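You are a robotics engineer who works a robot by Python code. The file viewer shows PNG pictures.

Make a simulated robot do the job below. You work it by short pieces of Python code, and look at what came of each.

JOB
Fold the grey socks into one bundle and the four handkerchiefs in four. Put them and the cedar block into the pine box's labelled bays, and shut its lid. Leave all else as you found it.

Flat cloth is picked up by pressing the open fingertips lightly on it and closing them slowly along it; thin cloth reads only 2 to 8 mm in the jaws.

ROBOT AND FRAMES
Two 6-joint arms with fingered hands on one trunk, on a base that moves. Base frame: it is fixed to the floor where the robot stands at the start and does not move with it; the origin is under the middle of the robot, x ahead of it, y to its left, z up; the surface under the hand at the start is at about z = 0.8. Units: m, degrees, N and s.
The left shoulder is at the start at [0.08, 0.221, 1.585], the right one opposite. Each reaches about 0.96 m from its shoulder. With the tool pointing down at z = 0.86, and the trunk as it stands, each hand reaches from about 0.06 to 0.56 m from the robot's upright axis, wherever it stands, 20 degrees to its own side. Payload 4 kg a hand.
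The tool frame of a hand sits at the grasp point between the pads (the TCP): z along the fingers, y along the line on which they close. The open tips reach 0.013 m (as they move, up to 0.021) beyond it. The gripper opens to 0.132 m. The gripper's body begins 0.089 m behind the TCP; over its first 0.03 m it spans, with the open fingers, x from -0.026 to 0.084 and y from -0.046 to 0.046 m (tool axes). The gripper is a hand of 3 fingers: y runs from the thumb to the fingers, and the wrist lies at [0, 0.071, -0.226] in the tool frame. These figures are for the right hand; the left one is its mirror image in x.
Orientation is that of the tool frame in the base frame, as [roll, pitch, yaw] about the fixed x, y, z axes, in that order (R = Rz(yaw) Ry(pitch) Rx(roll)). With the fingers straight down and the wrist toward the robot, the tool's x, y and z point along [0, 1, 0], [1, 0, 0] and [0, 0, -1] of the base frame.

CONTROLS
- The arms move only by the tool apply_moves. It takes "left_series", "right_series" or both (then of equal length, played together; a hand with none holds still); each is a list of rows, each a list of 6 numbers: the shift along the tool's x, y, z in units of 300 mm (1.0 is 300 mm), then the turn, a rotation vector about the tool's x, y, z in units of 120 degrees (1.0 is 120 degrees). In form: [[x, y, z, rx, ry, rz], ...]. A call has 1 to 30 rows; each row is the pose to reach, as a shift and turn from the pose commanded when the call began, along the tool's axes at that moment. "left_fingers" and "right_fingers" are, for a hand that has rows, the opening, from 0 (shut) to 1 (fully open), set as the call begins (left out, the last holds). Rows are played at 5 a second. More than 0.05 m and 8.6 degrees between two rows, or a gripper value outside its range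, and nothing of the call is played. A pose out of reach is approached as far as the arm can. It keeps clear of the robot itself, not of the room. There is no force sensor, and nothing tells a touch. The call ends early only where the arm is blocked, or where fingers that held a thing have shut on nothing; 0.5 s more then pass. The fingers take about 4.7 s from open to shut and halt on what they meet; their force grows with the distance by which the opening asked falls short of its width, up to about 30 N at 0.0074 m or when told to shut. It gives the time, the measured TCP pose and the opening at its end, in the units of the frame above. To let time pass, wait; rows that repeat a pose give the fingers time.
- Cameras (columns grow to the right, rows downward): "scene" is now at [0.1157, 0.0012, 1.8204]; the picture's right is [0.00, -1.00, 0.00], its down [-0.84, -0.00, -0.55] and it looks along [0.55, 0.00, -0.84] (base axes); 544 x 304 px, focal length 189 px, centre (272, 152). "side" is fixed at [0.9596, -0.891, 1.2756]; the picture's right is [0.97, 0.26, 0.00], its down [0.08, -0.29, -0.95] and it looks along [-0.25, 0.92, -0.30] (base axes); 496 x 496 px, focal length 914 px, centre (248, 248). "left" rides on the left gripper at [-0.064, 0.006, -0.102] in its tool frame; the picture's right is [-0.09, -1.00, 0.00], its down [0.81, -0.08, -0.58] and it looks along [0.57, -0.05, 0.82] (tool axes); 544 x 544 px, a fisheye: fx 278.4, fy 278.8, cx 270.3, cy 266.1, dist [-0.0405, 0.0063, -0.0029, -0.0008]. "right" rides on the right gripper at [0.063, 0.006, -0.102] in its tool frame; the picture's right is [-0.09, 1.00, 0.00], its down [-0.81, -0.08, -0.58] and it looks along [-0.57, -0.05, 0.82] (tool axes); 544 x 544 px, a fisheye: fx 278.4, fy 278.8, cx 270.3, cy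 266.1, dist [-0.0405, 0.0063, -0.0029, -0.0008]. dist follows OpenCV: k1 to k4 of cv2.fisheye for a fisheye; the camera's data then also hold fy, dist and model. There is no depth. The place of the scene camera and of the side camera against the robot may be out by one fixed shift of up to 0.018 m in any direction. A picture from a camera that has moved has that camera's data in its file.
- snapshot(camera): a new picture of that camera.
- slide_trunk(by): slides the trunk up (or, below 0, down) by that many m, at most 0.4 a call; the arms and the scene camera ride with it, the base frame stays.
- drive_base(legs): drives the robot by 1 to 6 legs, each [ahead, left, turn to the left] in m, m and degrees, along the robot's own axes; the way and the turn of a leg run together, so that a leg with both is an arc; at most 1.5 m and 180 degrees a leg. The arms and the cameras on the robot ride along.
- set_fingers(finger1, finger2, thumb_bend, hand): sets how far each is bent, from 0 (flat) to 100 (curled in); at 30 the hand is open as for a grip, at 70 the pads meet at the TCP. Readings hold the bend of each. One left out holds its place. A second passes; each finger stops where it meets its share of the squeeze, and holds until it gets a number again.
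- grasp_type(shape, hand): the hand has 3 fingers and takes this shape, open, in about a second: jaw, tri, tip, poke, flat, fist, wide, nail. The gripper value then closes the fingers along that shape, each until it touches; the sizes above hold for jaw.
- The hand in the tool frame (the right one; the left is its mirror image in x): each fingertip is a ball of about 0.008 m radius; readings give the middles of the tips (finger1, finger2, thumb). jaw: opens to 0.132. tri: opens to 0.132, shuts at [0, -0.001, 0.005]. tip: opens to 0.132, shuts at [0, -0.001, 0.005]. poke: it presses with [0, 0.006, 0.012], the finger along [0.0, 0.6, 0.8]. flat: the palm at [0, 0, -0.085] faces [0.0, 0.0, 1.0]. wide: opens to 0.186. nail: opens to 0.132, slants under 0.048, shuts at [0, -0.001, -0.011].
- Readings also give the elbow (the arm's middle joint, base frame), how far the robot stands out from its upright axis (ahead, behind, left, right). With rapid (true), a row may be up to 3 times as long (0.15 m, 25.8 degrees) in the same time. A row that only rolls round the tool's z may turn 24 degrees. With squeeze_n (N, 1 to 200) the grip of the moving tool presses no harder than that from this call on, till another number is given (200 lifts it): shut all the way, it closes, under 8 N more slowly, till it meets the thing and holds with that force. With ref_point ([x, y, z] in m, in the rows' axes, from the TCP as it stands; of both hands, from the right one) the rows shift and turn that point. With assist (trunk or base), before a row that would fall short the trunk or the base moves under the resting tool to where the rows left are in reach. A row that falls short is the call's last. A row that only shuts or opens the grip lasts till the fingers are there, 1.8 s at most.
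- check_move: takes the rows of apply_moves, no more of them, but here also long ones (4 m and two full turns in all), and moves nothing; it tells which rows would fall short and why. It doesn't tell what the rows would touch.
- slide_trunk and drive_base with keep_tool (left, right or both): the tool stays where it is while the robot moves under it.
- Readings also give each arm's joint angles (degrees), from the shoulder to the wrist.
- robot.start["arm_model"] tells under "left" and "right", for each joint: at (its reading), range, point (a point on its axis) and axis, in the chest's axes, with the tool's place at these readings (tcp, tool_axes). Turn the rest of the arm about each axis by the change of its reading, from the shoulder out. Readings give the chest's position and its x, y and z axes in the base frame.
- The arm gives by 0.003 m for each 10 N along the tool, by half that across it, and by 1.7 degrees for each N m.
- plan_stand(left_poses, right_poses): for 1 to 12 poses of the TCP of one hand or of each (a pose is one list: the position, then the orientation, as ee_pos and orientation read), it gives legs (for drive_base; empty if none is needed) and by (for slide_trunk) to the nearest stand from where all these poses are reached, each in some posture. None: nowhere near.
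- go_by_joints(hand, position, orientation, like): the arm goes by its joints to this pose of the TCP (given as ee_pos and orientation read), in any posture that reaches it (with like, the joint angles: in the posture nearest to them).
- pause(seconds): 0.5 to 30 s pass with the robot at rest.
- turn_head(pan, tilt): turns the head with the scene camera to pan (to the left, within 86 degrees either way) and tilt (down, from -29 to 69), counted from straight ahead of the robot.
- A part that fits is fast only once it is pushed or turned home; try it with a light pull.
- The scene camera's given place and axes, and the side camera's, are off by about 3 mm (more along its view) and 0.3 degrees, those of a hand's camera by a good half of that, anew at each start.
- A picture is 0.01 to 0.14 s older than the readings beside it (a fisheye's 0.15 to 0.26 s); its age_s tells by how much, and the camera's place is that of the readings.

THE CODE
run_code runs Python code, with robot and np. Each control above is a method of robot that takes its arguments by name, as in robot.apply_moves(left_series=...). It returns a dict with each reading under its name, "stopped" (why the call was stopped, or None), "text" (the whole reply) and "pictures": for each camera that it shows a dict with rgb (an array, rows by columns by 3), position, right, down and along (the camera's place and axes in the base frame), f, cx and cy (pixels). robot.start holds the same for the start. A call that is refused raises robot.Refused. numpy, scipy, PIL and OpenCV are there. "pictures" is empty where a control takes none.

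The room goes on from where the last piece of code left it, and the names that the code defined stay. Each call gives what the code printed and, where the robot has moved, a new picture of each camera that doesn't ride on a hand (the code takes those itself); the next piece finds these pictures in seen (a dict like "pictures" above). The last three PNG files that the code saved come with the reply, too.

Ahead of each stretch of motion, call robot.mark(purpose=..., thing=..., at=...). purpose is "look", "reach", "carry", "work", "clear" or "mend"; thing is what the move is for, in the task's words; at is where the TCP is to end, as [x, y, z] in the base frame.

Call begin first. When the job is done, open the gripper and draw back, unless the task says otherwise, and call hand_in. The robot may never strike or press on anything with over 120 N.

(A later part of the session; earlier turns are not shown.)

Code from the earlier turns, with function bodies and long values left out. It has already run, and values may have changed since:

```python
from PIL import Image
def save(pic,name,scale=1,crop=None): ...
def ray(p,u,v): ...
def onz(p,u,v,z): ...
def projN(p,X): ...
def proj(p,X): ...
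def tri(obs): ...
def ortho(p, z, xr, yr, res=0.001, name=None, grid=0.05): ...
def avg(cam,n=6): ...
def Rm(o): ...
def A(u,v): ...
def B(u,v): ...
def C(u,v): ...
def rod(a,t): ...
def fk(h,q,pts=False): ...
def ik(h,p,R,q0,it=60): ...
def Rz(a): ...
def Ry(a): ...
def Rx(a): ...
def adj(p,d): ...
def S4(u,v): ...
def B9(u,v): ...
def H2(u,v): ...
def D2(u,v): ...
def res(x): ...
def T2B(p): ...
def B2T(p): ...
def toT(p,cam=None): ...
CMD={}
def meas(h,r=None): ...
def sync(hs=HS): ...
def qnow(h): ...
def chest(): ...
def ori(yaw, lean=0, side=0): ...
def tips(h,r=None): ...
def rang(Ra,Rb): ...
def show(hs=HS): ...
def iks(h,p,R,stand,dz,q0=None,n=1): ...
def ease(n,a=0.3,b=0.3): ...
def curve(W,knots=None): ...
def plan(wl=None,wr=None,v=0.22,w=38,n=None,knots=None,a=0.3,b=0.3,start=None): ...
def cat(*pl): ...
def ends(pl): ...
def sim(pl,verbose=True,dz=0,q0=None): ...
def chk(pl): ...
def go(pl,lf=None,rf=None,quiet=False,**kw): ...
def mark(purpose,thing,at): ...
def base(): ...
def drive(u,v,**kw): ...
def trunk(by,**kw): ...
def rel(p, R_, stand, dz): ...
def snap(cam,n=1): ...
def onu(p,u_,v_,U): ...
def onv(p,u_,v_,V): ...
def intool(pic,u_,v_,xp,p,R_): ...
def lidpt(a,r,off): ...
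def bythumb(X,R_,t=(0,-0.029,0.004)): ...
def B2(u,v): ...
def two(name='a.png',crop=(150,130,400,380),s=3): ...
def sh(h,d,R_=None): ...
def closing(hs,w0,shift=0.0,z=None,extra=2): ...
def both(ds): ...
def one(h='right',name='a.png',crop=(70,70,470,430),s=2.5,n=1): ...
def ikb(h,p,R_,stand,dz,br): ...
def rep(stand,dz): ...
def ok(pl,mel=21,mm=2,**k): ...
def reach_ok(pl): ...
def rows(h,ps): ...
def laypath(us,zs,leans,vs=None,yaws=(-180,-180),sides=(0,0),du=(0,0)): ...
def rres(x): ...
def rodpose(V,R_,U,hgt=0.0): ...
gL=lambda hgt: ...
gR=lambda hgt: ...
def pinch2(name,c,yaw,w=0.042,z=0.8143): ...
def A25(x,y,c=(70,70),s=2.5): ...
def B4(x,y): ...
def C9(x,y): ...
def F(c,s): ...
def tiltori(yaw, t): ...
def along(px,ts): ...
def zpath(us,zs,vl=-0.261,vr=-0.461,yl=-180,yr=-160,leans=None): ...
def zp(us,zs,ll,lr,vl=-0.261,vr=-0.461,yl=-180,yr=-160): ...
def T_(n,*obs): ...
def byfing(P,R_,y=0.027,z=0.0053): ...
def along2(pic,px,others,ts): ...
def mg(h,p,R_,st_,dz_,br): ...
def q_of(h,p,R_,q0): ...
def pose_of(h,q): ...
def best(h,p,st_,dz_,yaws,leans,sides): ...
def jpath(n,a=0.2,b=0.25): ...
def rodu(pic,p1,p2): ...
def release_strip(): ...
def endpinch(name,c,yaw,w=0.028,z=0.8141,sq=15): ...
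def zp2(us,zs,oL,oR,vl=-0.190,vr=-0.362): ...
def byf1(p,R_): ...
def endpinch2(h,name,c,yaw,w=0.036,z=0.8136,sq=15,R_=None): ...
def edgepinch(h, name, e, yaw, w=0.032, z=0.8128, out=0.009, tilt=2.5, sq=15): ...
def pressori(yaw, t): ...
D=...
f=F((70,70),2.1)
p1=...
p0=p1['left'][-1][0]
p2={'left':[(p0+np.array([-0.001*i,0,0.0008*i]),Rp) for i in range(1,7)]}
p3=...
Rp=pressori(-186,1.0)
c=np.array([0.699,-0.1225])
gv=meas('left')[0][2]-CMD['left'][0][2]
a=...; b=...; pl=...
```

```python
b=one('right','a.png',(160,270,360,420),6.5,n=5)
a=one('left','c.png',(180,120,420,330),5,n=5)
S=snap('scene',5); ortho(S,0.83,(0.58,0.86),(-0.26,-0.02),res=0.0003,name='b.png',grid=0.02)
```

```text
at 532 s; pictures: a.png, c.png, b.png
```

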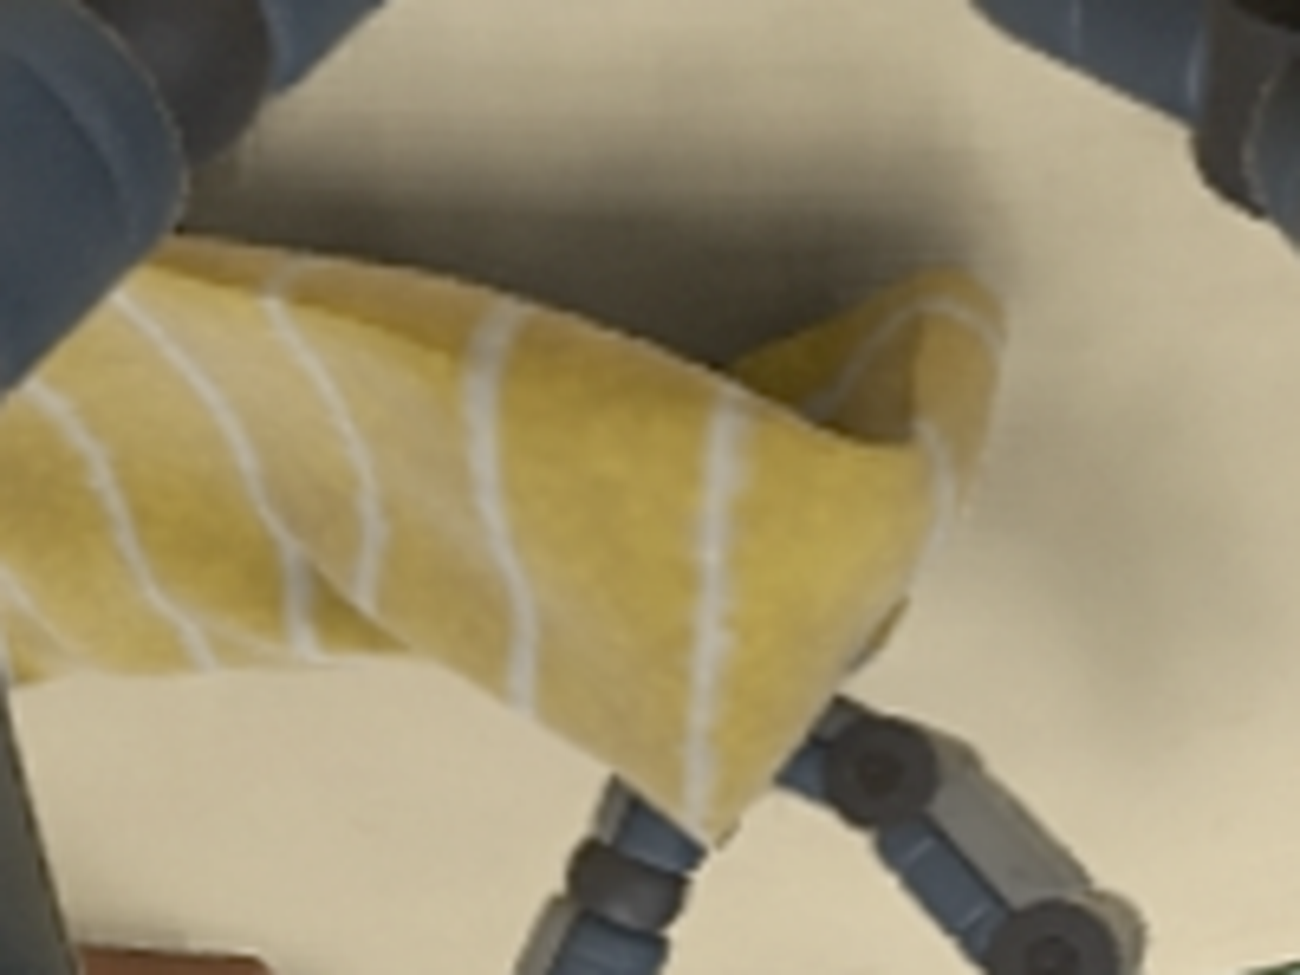

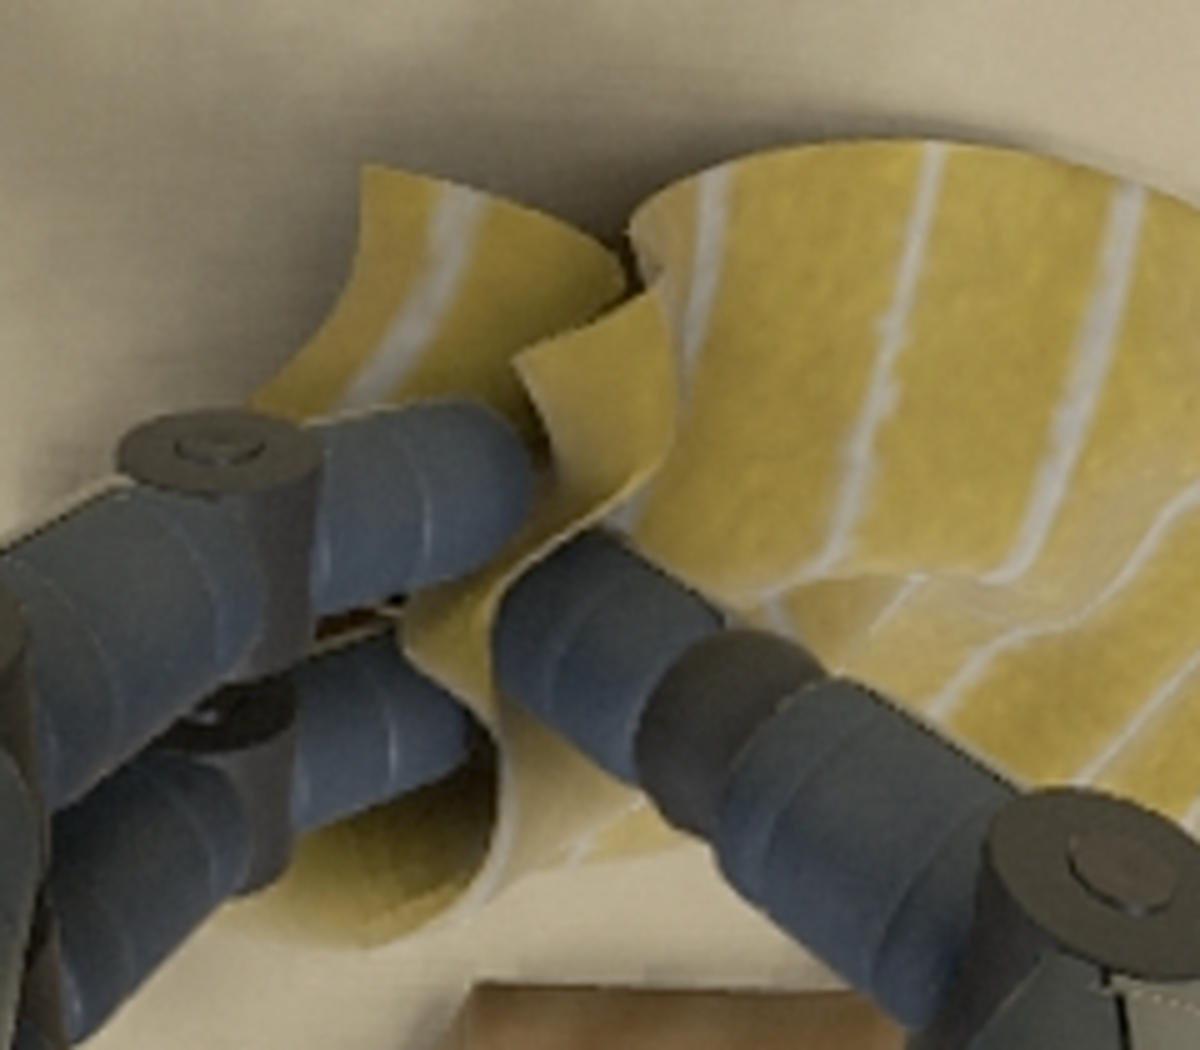

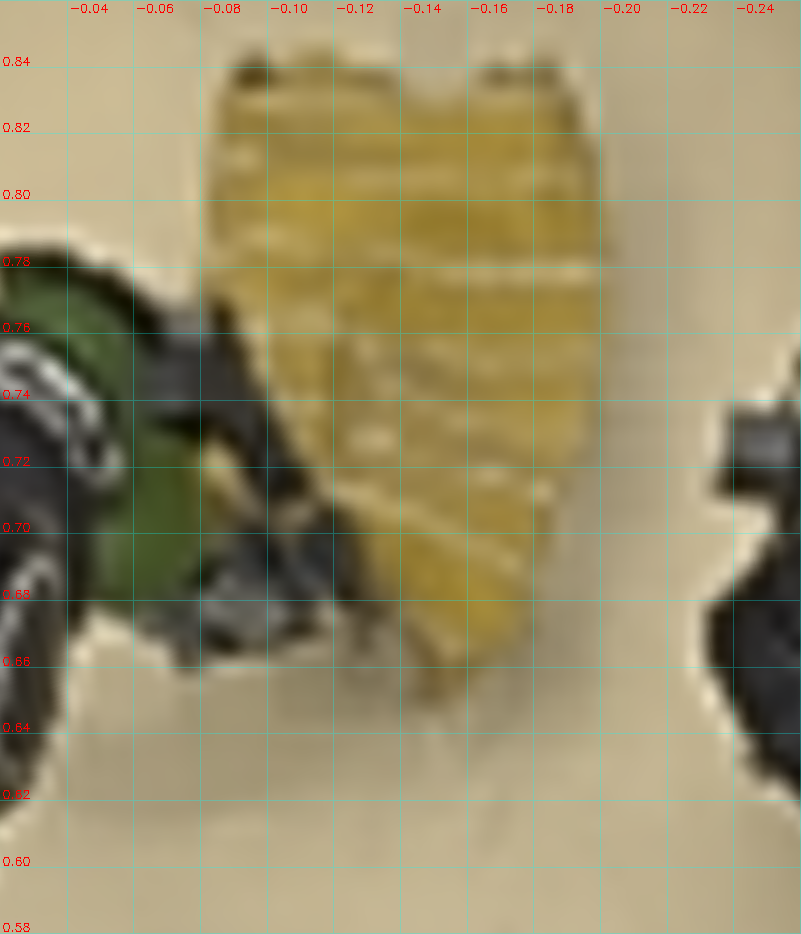

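```python
pl=plan(wl=[(np.array([0.700,-0.112,0.90]),ori(-175,5,-20)),(np.array([0.712,-0.110,0.955]),ori(-175,4,-18))],
        wr=[(np.array([0.68,-0.268,0.895]),ori(170,2,14)),(np.array([0.705,-0.25,0.935]),ori(170,4,26))],v=0.12)
if ok(pl) and reach_ok(pl):
    mark('reach','yellow handkerchief',pl['right'][-1][0]); go(pl,rf=0.05)
    a,b=two('c.png',crop=(70,70,470,470),s=2.1)
    D=snap('side',3); Image.fromarray(D['rgb'][230:480,120:400].astype(np.uint8)).resize((1120,1000),Image.LANCZOS).save('b.png')
    S=snap('scene',5); ortho(S,0.93,(0.58,0.86),(-0.28,-0.02),res=0.0003,name='a.png',grid=0.02)
```

```text
sim left n 6 margin 17 (0, array([ -13.,  -15.,   91.,    4.,  -29., -155.])) max joint step 5 err 0.0000 end [ -14.  -14.  109.   -0.  -49. -153.]
sim right n 6 margin 30 (5, array([ -17.,  -14.,  104.,    0.,  -44., -142.])) max joint step 6 err 0.0000 end [ -17.  -14.  104.    0.  -44. -142.]
t 534.1 stopped None base [ 0.2698 -0.1976] 0.18 chest z 1.5507
left p [ 0.7115 -0.1094  0.9548] err mm [-0.5  0.6 -0.2] deg 0.19 w 0.0023 bend [72.0, 72.0, 67.0] q [ -14.4  -15.   109.4   -0.8  -48.8 -153. ]
   tips [[0.7083, -0.0995, 0.9476], [0.7092, -0.1225, 0.9531], [0.7225, -0.1093, 0.9535]] tool [[-0.0119, 0.0024, 0.0036], [0.0116, 0.0037, 0.0054], [0.0004, -0.0109, 0.002]]
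right p [ 0.705  -0.2486  0.9359] err mm [0.  1.4 0.9] deg 0.32 w 0.05 bend [55.0, 55.0, 55.0] q [ -17.4  -15.   104.7    0.4  -43.5 -142.4]
   tips [[0.6714, -0.2507, 0.9266], [0.6749, -0.2294, 0.9365], [0.7395, -0.254, 0.9316]] tool [[0.0117, 0.0326, 0.005], [-0.0121, 0.0331, 0.0057], [0.0009, -0.0349, 0.0039]]
at 534 s; pictures: scene, side, c.png, b.png, a.png
```

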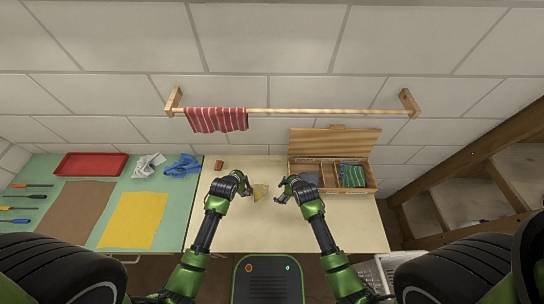

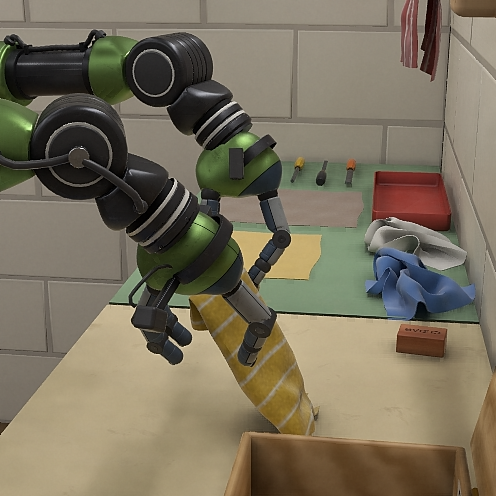

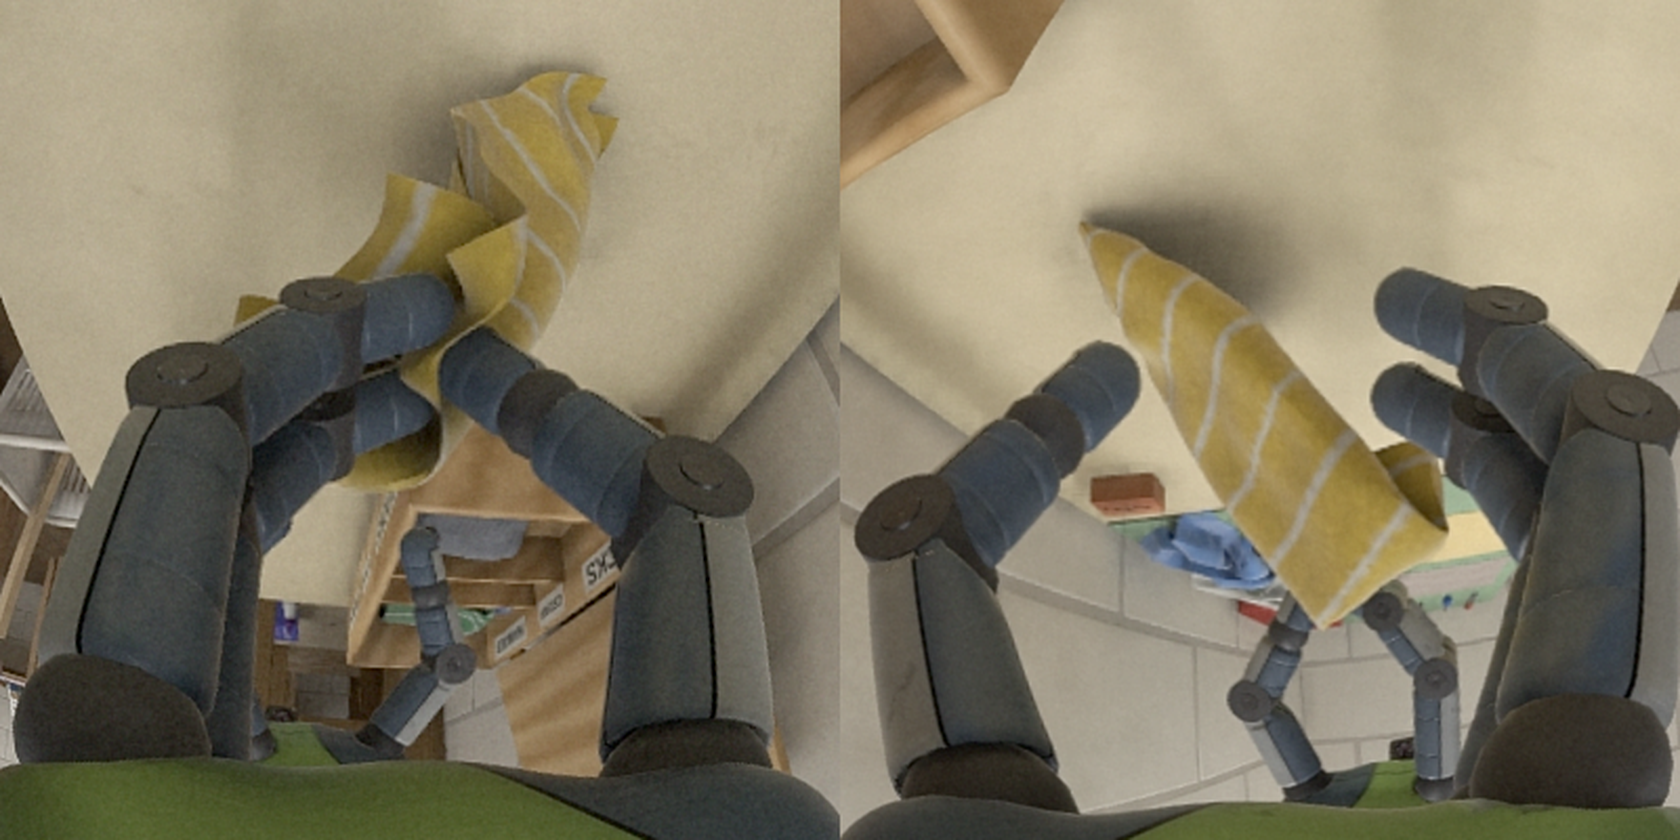

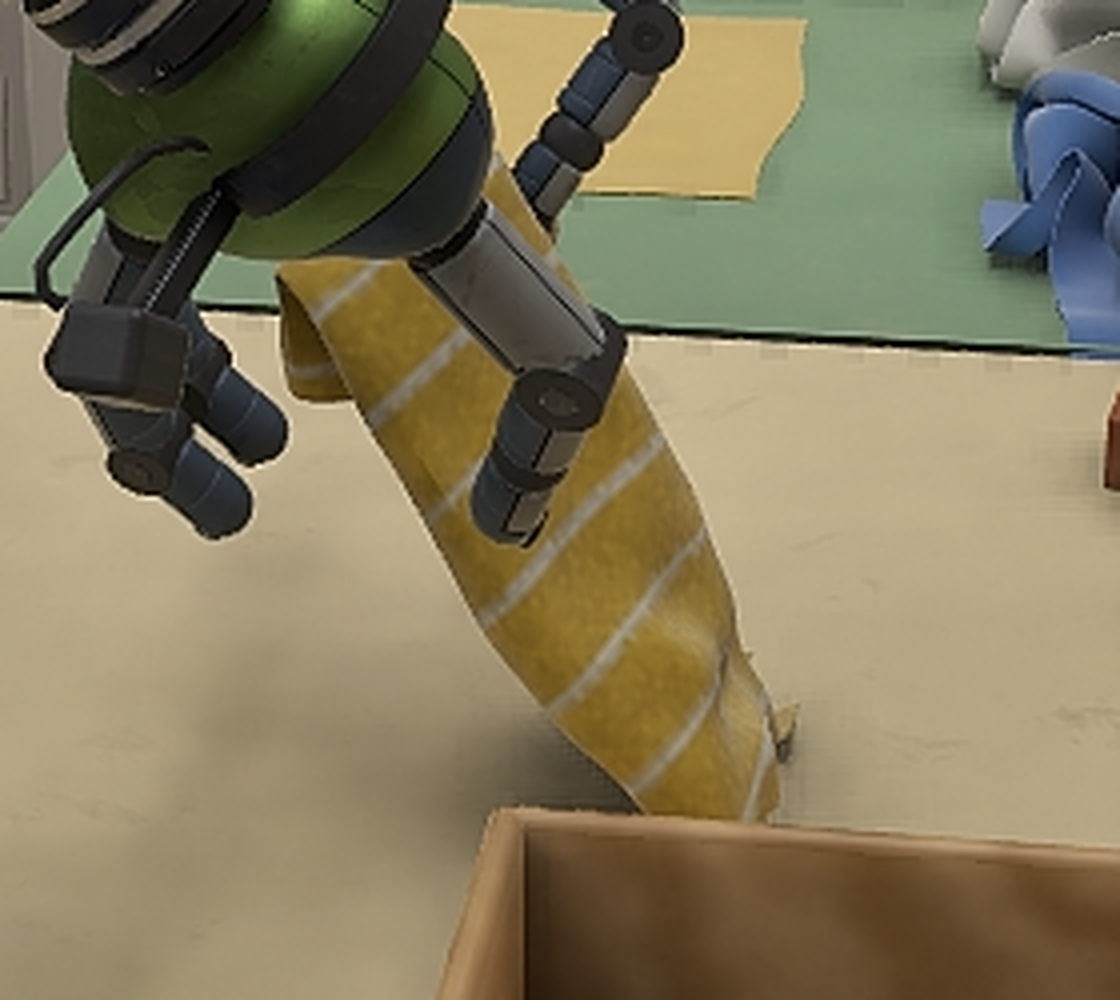

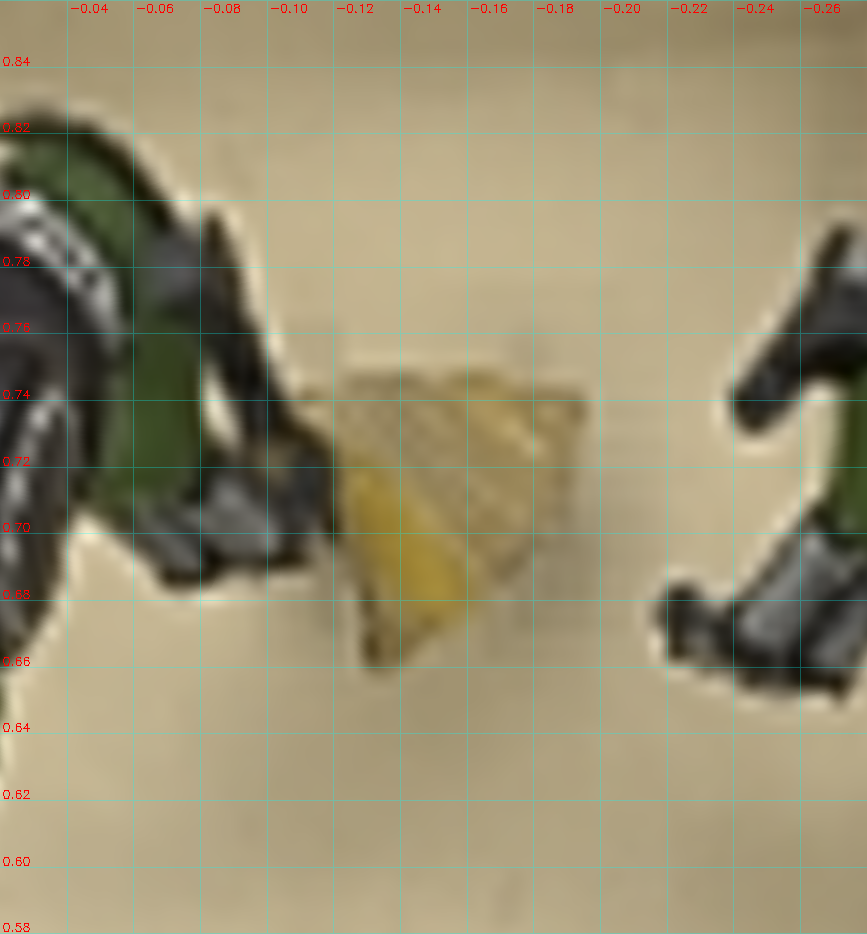

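```python
pl=plan(wl=[(np.array([0.722,-0.095,1.01]),ori(-165,5,-19)),(np.array([0.72,-0.07,1.05]),ori(-122,9,-21))],
        wr=[(np.array([0.703,-0.255,0.99]),ori(170,3,22)),(np.array([0.70,-0.245,1.04]),ori(170,2,20))],v=0.12)
if ok(pl) and reach_ok(pl):
    mark('reach','yellow handkerchief',pl['right'][-1][0]); go(pl)
    a,b=two('c.png',crop=(70,70,470,470),s=2.1)
    D=snap('side',3); Image.fromarray(D['rgb'][130:430,120:360].astype(np.uint8)).resize((960,1200),Image.LANCZOS).save('b.png')
    S=snap('scene',5); ortho(S,1.02,(0.58,0.86),(-0.28,-0.0),res=0.0003,name='a.png',grid=0.02)
```

```text
sim left n 14 margin 19 (0, array([ -14.,  -14.,  110.,   -1.,  -50., -153.])) max joint step 5 err 0.0001 end [ -13.   -9.  122.  -21.  -89. -105.]
sim right n 14 margin 26 (13, array([ -22.,  -12.,  121.,   -7.,  -67., -140.])) max joint step 2 err 0.0001 end [ -22.  -12.  121.   -7.  -67. -140.]
t 537.6 stopped None base [ 0.2698 -0.1976] 0.18 chest z 1.5507
left p [ 0.7191 -0.0697  1.0504] err mm [-0.9  0.3  0.4] deg 0.44 w 0.0021 bend [72.0, 72.0, 68.0] q [ -13.7   -9.7  122.9  -21.3  -88.9 -104.6]
   tips [[0.7084, -0.0675, 1.0439], [0.7277, -0.0798, 1.0498], [0.724, -0.0628, 1.0464]] tool [[-0.0119, 0.0024, 0.0036], [0.0116, 0.0037, 0.0054], [-0.0002, -0.0091, 0.0021]]
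right p [ 0.7003 -0.2438  1.0412] err mm [0.3 1.2 1.2] deg 0.23 w 0.05 bend [55.0, 55.0, 55.0] q [ -22.1  -12.3  121.9   -6.7  -67.3 -140.2]
   tips [[0.6664, -0.2472, 1.0333], [0.6699, -0.2249, 1.0408], [0.7346, -0.2493, 1.0364]] tool [[0.0117, 0.0326, 0.005], [-0.0121, 0.0331, 0.0057], [0.0009, -0.0349, 0.0039]]
at 539 s; pictures: scene, side, c.png, b.png, a.png
```

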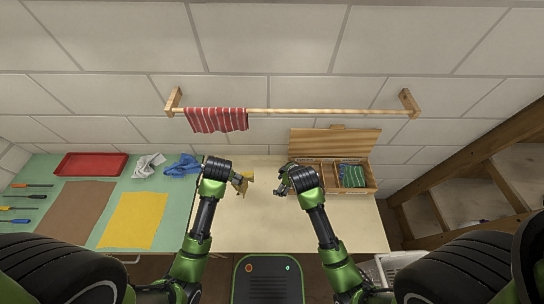

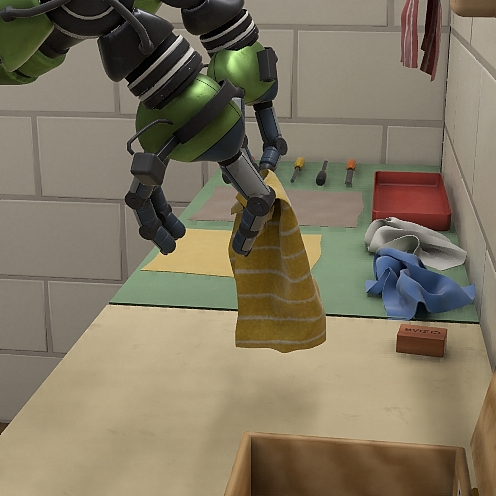

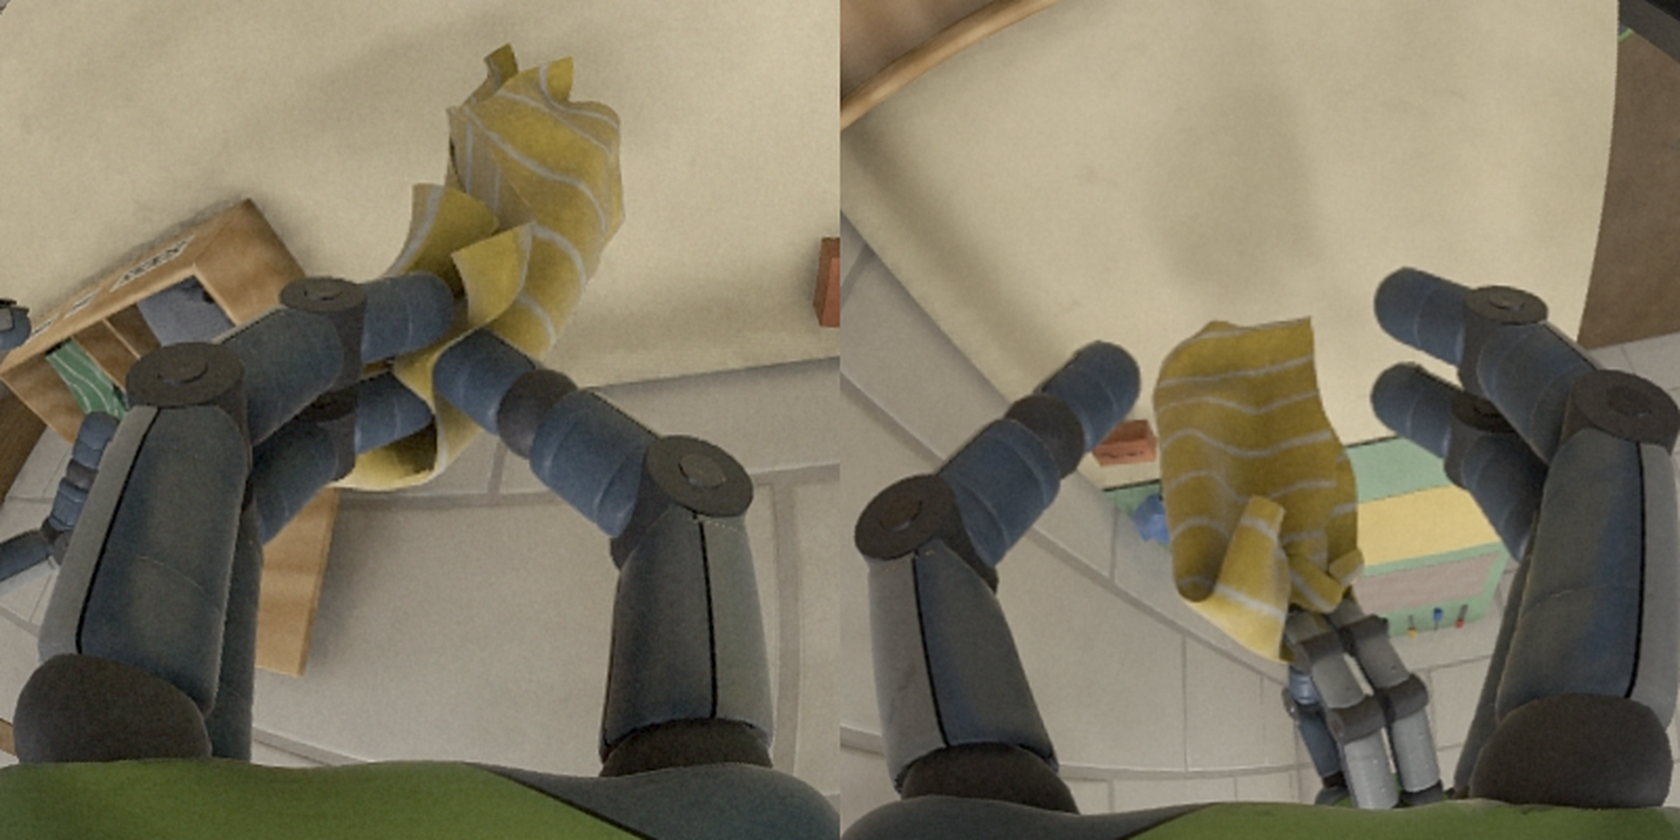

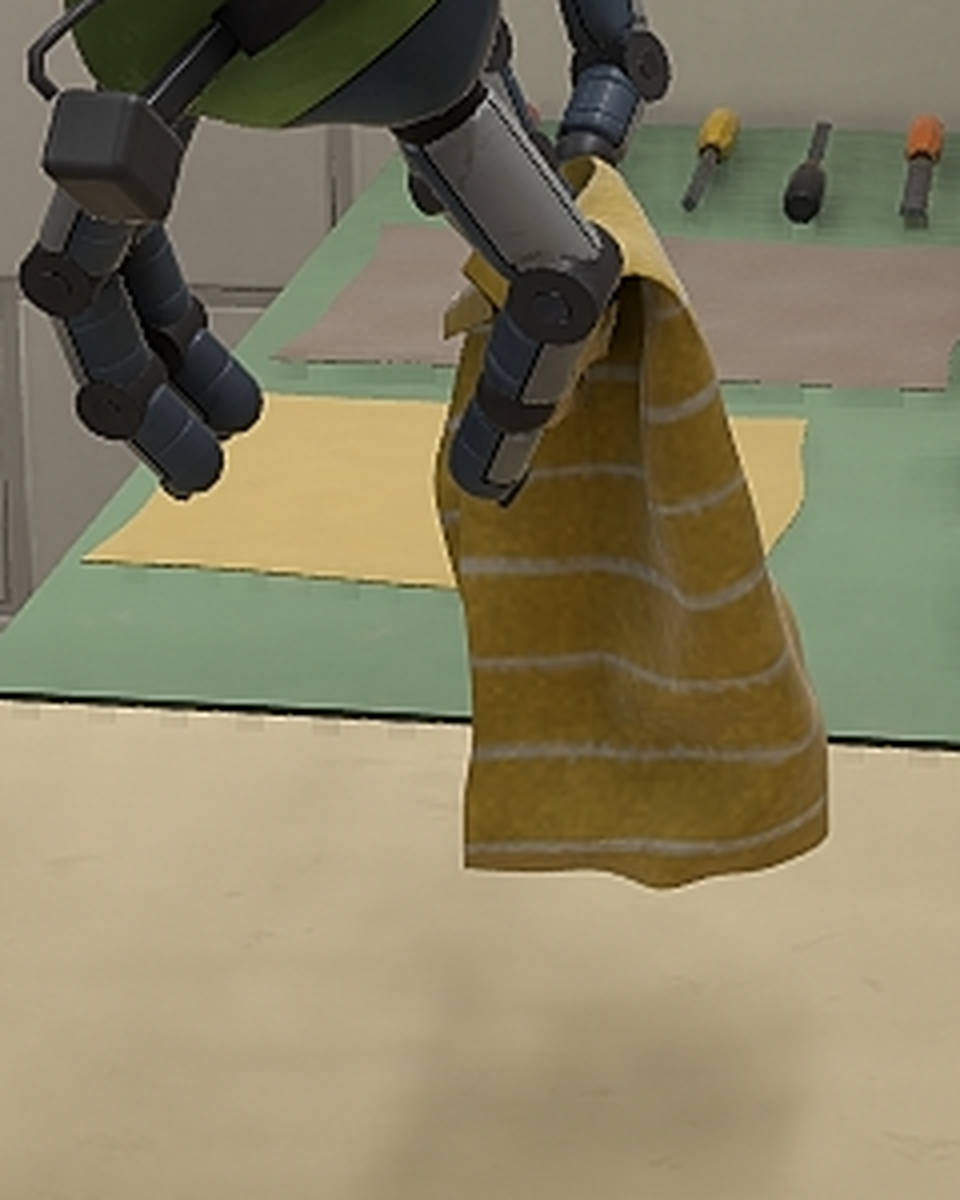

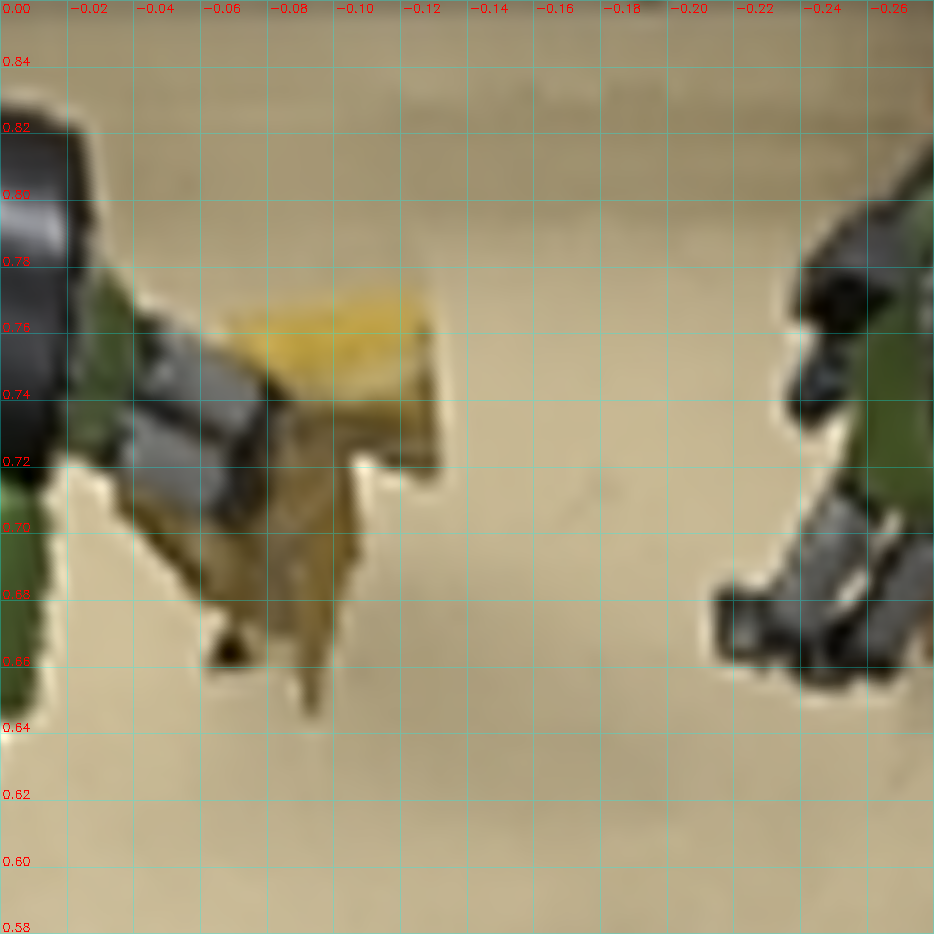

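```python
f=F((70,70),2.1)
def sp(u,v,z): return proj(S,np.array([u,v,z]))
for xy in ((1253,497),(1283,508),(1268,500)):
    for uv in ((0.717,-0.130),(0.722,-0.112)):
        T_('%s %s'%(xy,uv),(b,*f(xy[0]-840,xy[1])),(S,*sp(uv[0],uv[1],1.02)))
T_('crest end',(b,*f(1192-840,598)),(D,120+630/4,130+278/4))
b=one('right','a.png',(190,260,350,420),7,n=5)
```

```text
(1253, 497) (0.717, -0.13) [ 0.729 -0.128  1.006] [0.0047 0.0047]
(1253, 497) (0.722, -0.112) [ 0.736 -0.109  0.997] [0.0026 0.0026]
(1283, 508) (0.717, -0.13) [ 0.72  -0.129  1.015] [0.0007 0.0007]
(1283, 508) (0.722, -0.112) [ 0.726 -0.11   1.007] [0.0018 0.0018]
(1268, 500) (0.717, -0.13) [ 0.724 -0.129  1.009] [0.0024 0.0024]
(1268, 500) (0.722, -0.112) [ 0.731 -0.11   1.001] [0. 0.]
crest end [ 0.752 -0.15   1.054] [0.0007 0.0007]
at 539 s; pictures: a.png
```

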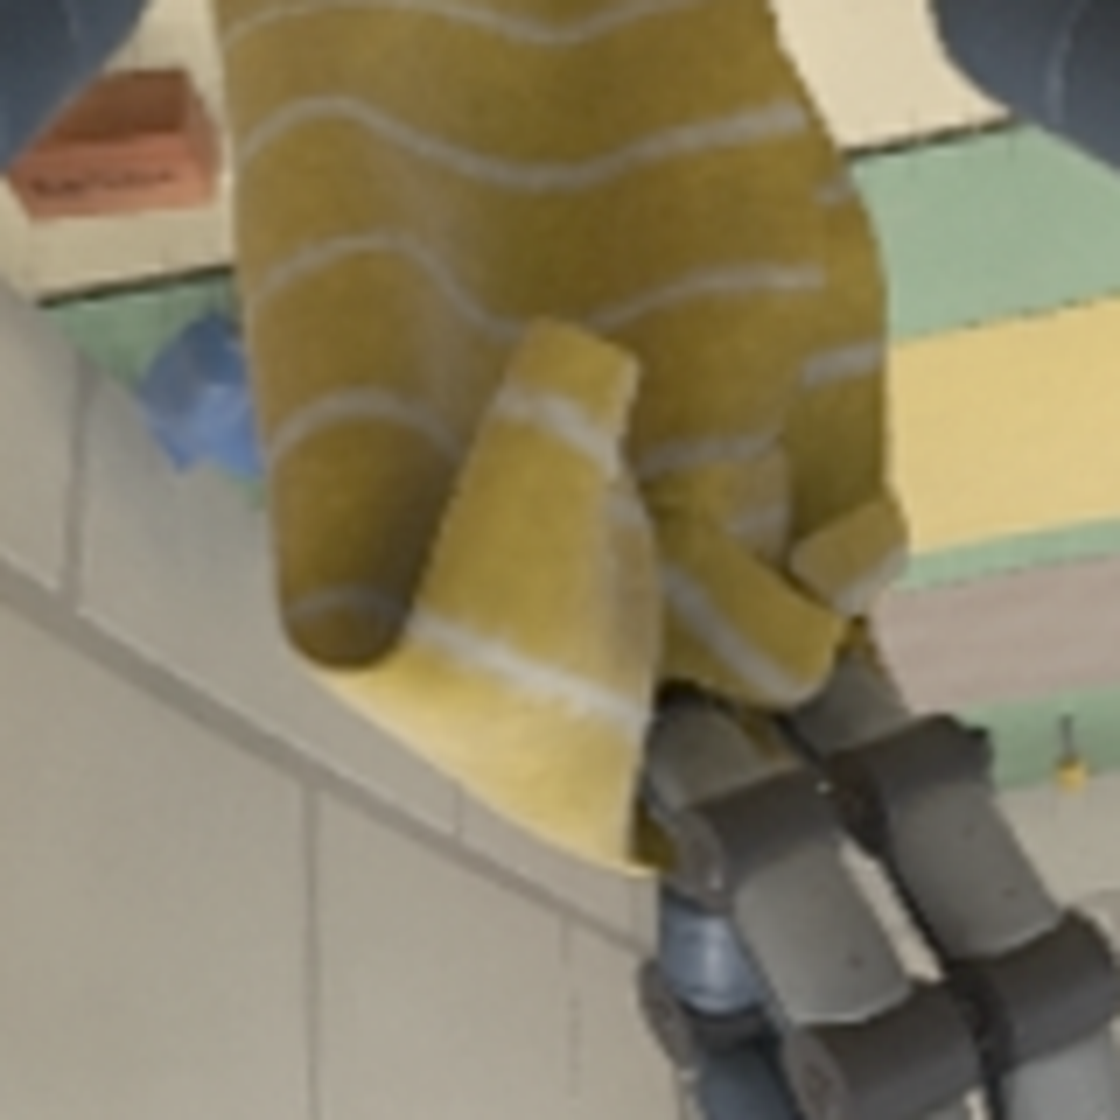

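```python
Rc=ori(184,6,27); tgt=np.array([0.7465,-0.136,1.046])
pre=tgt-Rc[:,2]*0.04
pl=plan(wr=[(np.array([0.73,-0.205,1.078]),ori(178,4,24)),(pre,Rc)],v=0.11)
p2=plan(wr=[(tgt,Rc)],v=0.07,start={'right':pl['right'][-1]})
if ok(cat(pl,p2)) and reach_ok(cat(pl,p2)):
    mark('reach','yellow handkerchief',tgt); go(pl,rf=0.046)
    b=one('right','a.png',(110,130,430,420),3.3,n=3)
    D=snap('side',3); Image.fromarray(D['rgb'][110:290,190:350].astype(np.uint8)).resize((960,1080),Image.LANCZOS).save('b.png')
    print(proj(b,tgt),(np.array(proj(b,tgt))-[110,130])*3.3)
```

```text
sim right n 11 margin 25 (1, array([ -22.,   -9.,  122.,   -4.,  -68., -143.])) max joint step 2 err 0.0001 end [ -31.   -3.  110.   -4.  -54. -141.]
t 540.7 stopped None base [ 0.2698 -0.1976] 0.18 chest z 1.5507
right p [ 0.7422 -0.1524  1.0826] err mm [-0.2  1.6  1.2] deg 0.32 w 0.046 bend [57.0, 56.0, 56.0] q [ -28.7   -4.2  117.6   -2.1  -60.3 -143.7]
   tips [[0.7137, -0.1604, 1.0688], [0.7112, -0.1393, 1.0795], [0.7736, -0.1499, 1.0833]] tool [[0.0113, 0.03, 0.0058], [-0.0125, 0.0309, 0.0056], [-0.0004, -0.0313, 0.0037]]
[270.17463952 209.23985445] [528.5763104 261.4915197]
at 541 s; pictures: scene, side, a.png, b.png
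```

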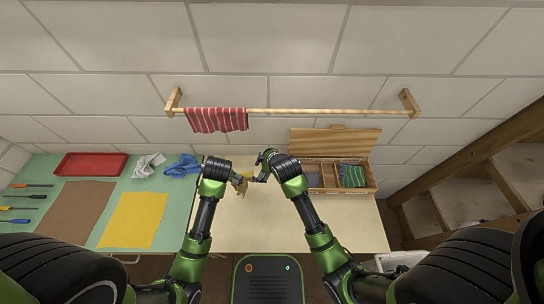

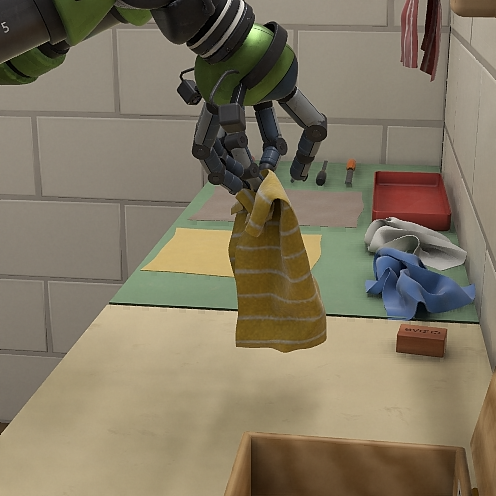

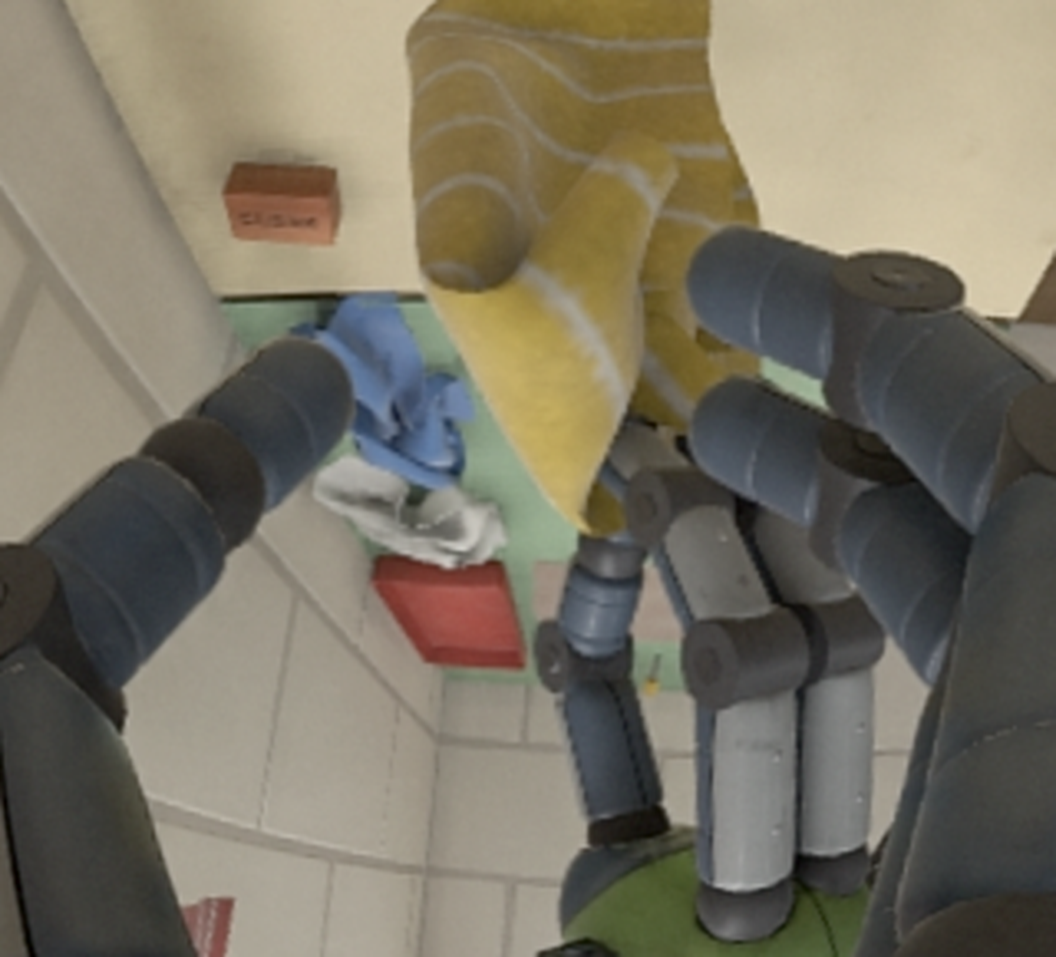

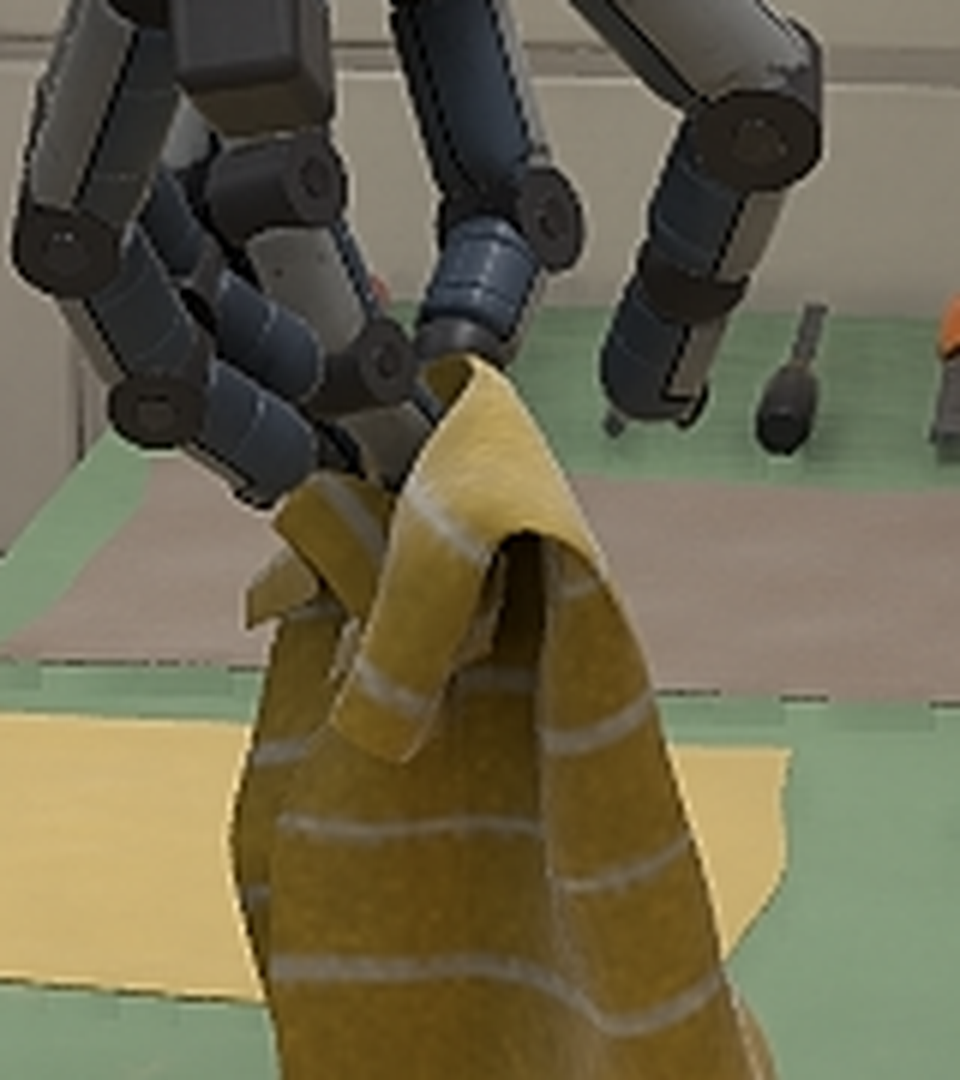

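```python
tgt=np.array([0.748,-0.139,1.047])
p2=plan(wr=[(tgt,Rc)],v=0.07)
mark('reach','yellow handkerchief',tgt); go(p2,quiet=True)
b=one('right','a.png',(110,130,430,420),3,n=2)
mark('work','yellow handkerchief',tgt); go(closing(['right'],0.046,0,extra=1),rf=0,squeeze_n=15)
b=one('right','c.png',(110,130,430,420),3,n=2)
D=snap('side',3); Image.fromarray(D['rgb'][110:370,190:350].astype(np.uint8)).resize((720,1170),Image.LANCZOS).save('b.png')
```

```text
t 546.6 stopped None base [ 0.2698 -0.1976] 0.18 chest z 1.5507
right p [ 0.7474 -0.1372  1.048 ] err mm [-0.6  1.8  1. ] deg 0.32 w 0.0 bend [72.0, 68.0, 70.0] q [ -30.5   -3.7  111.1   -3.9  -54.4 -141.4]
   tips [[0.7463, -0.1456, 1.0382], [0.7374, -0.1239, 1.046], [0.751, -0.1356, 1.0432]] tool [[0.0117, 0.0024, 0.0048], [-0.0117, 0.0099, 0.0068], [0.0009, -0.0031, 0.0054]]
at 547 s; pictures: scene, side, a.png, c.png, b.png
```

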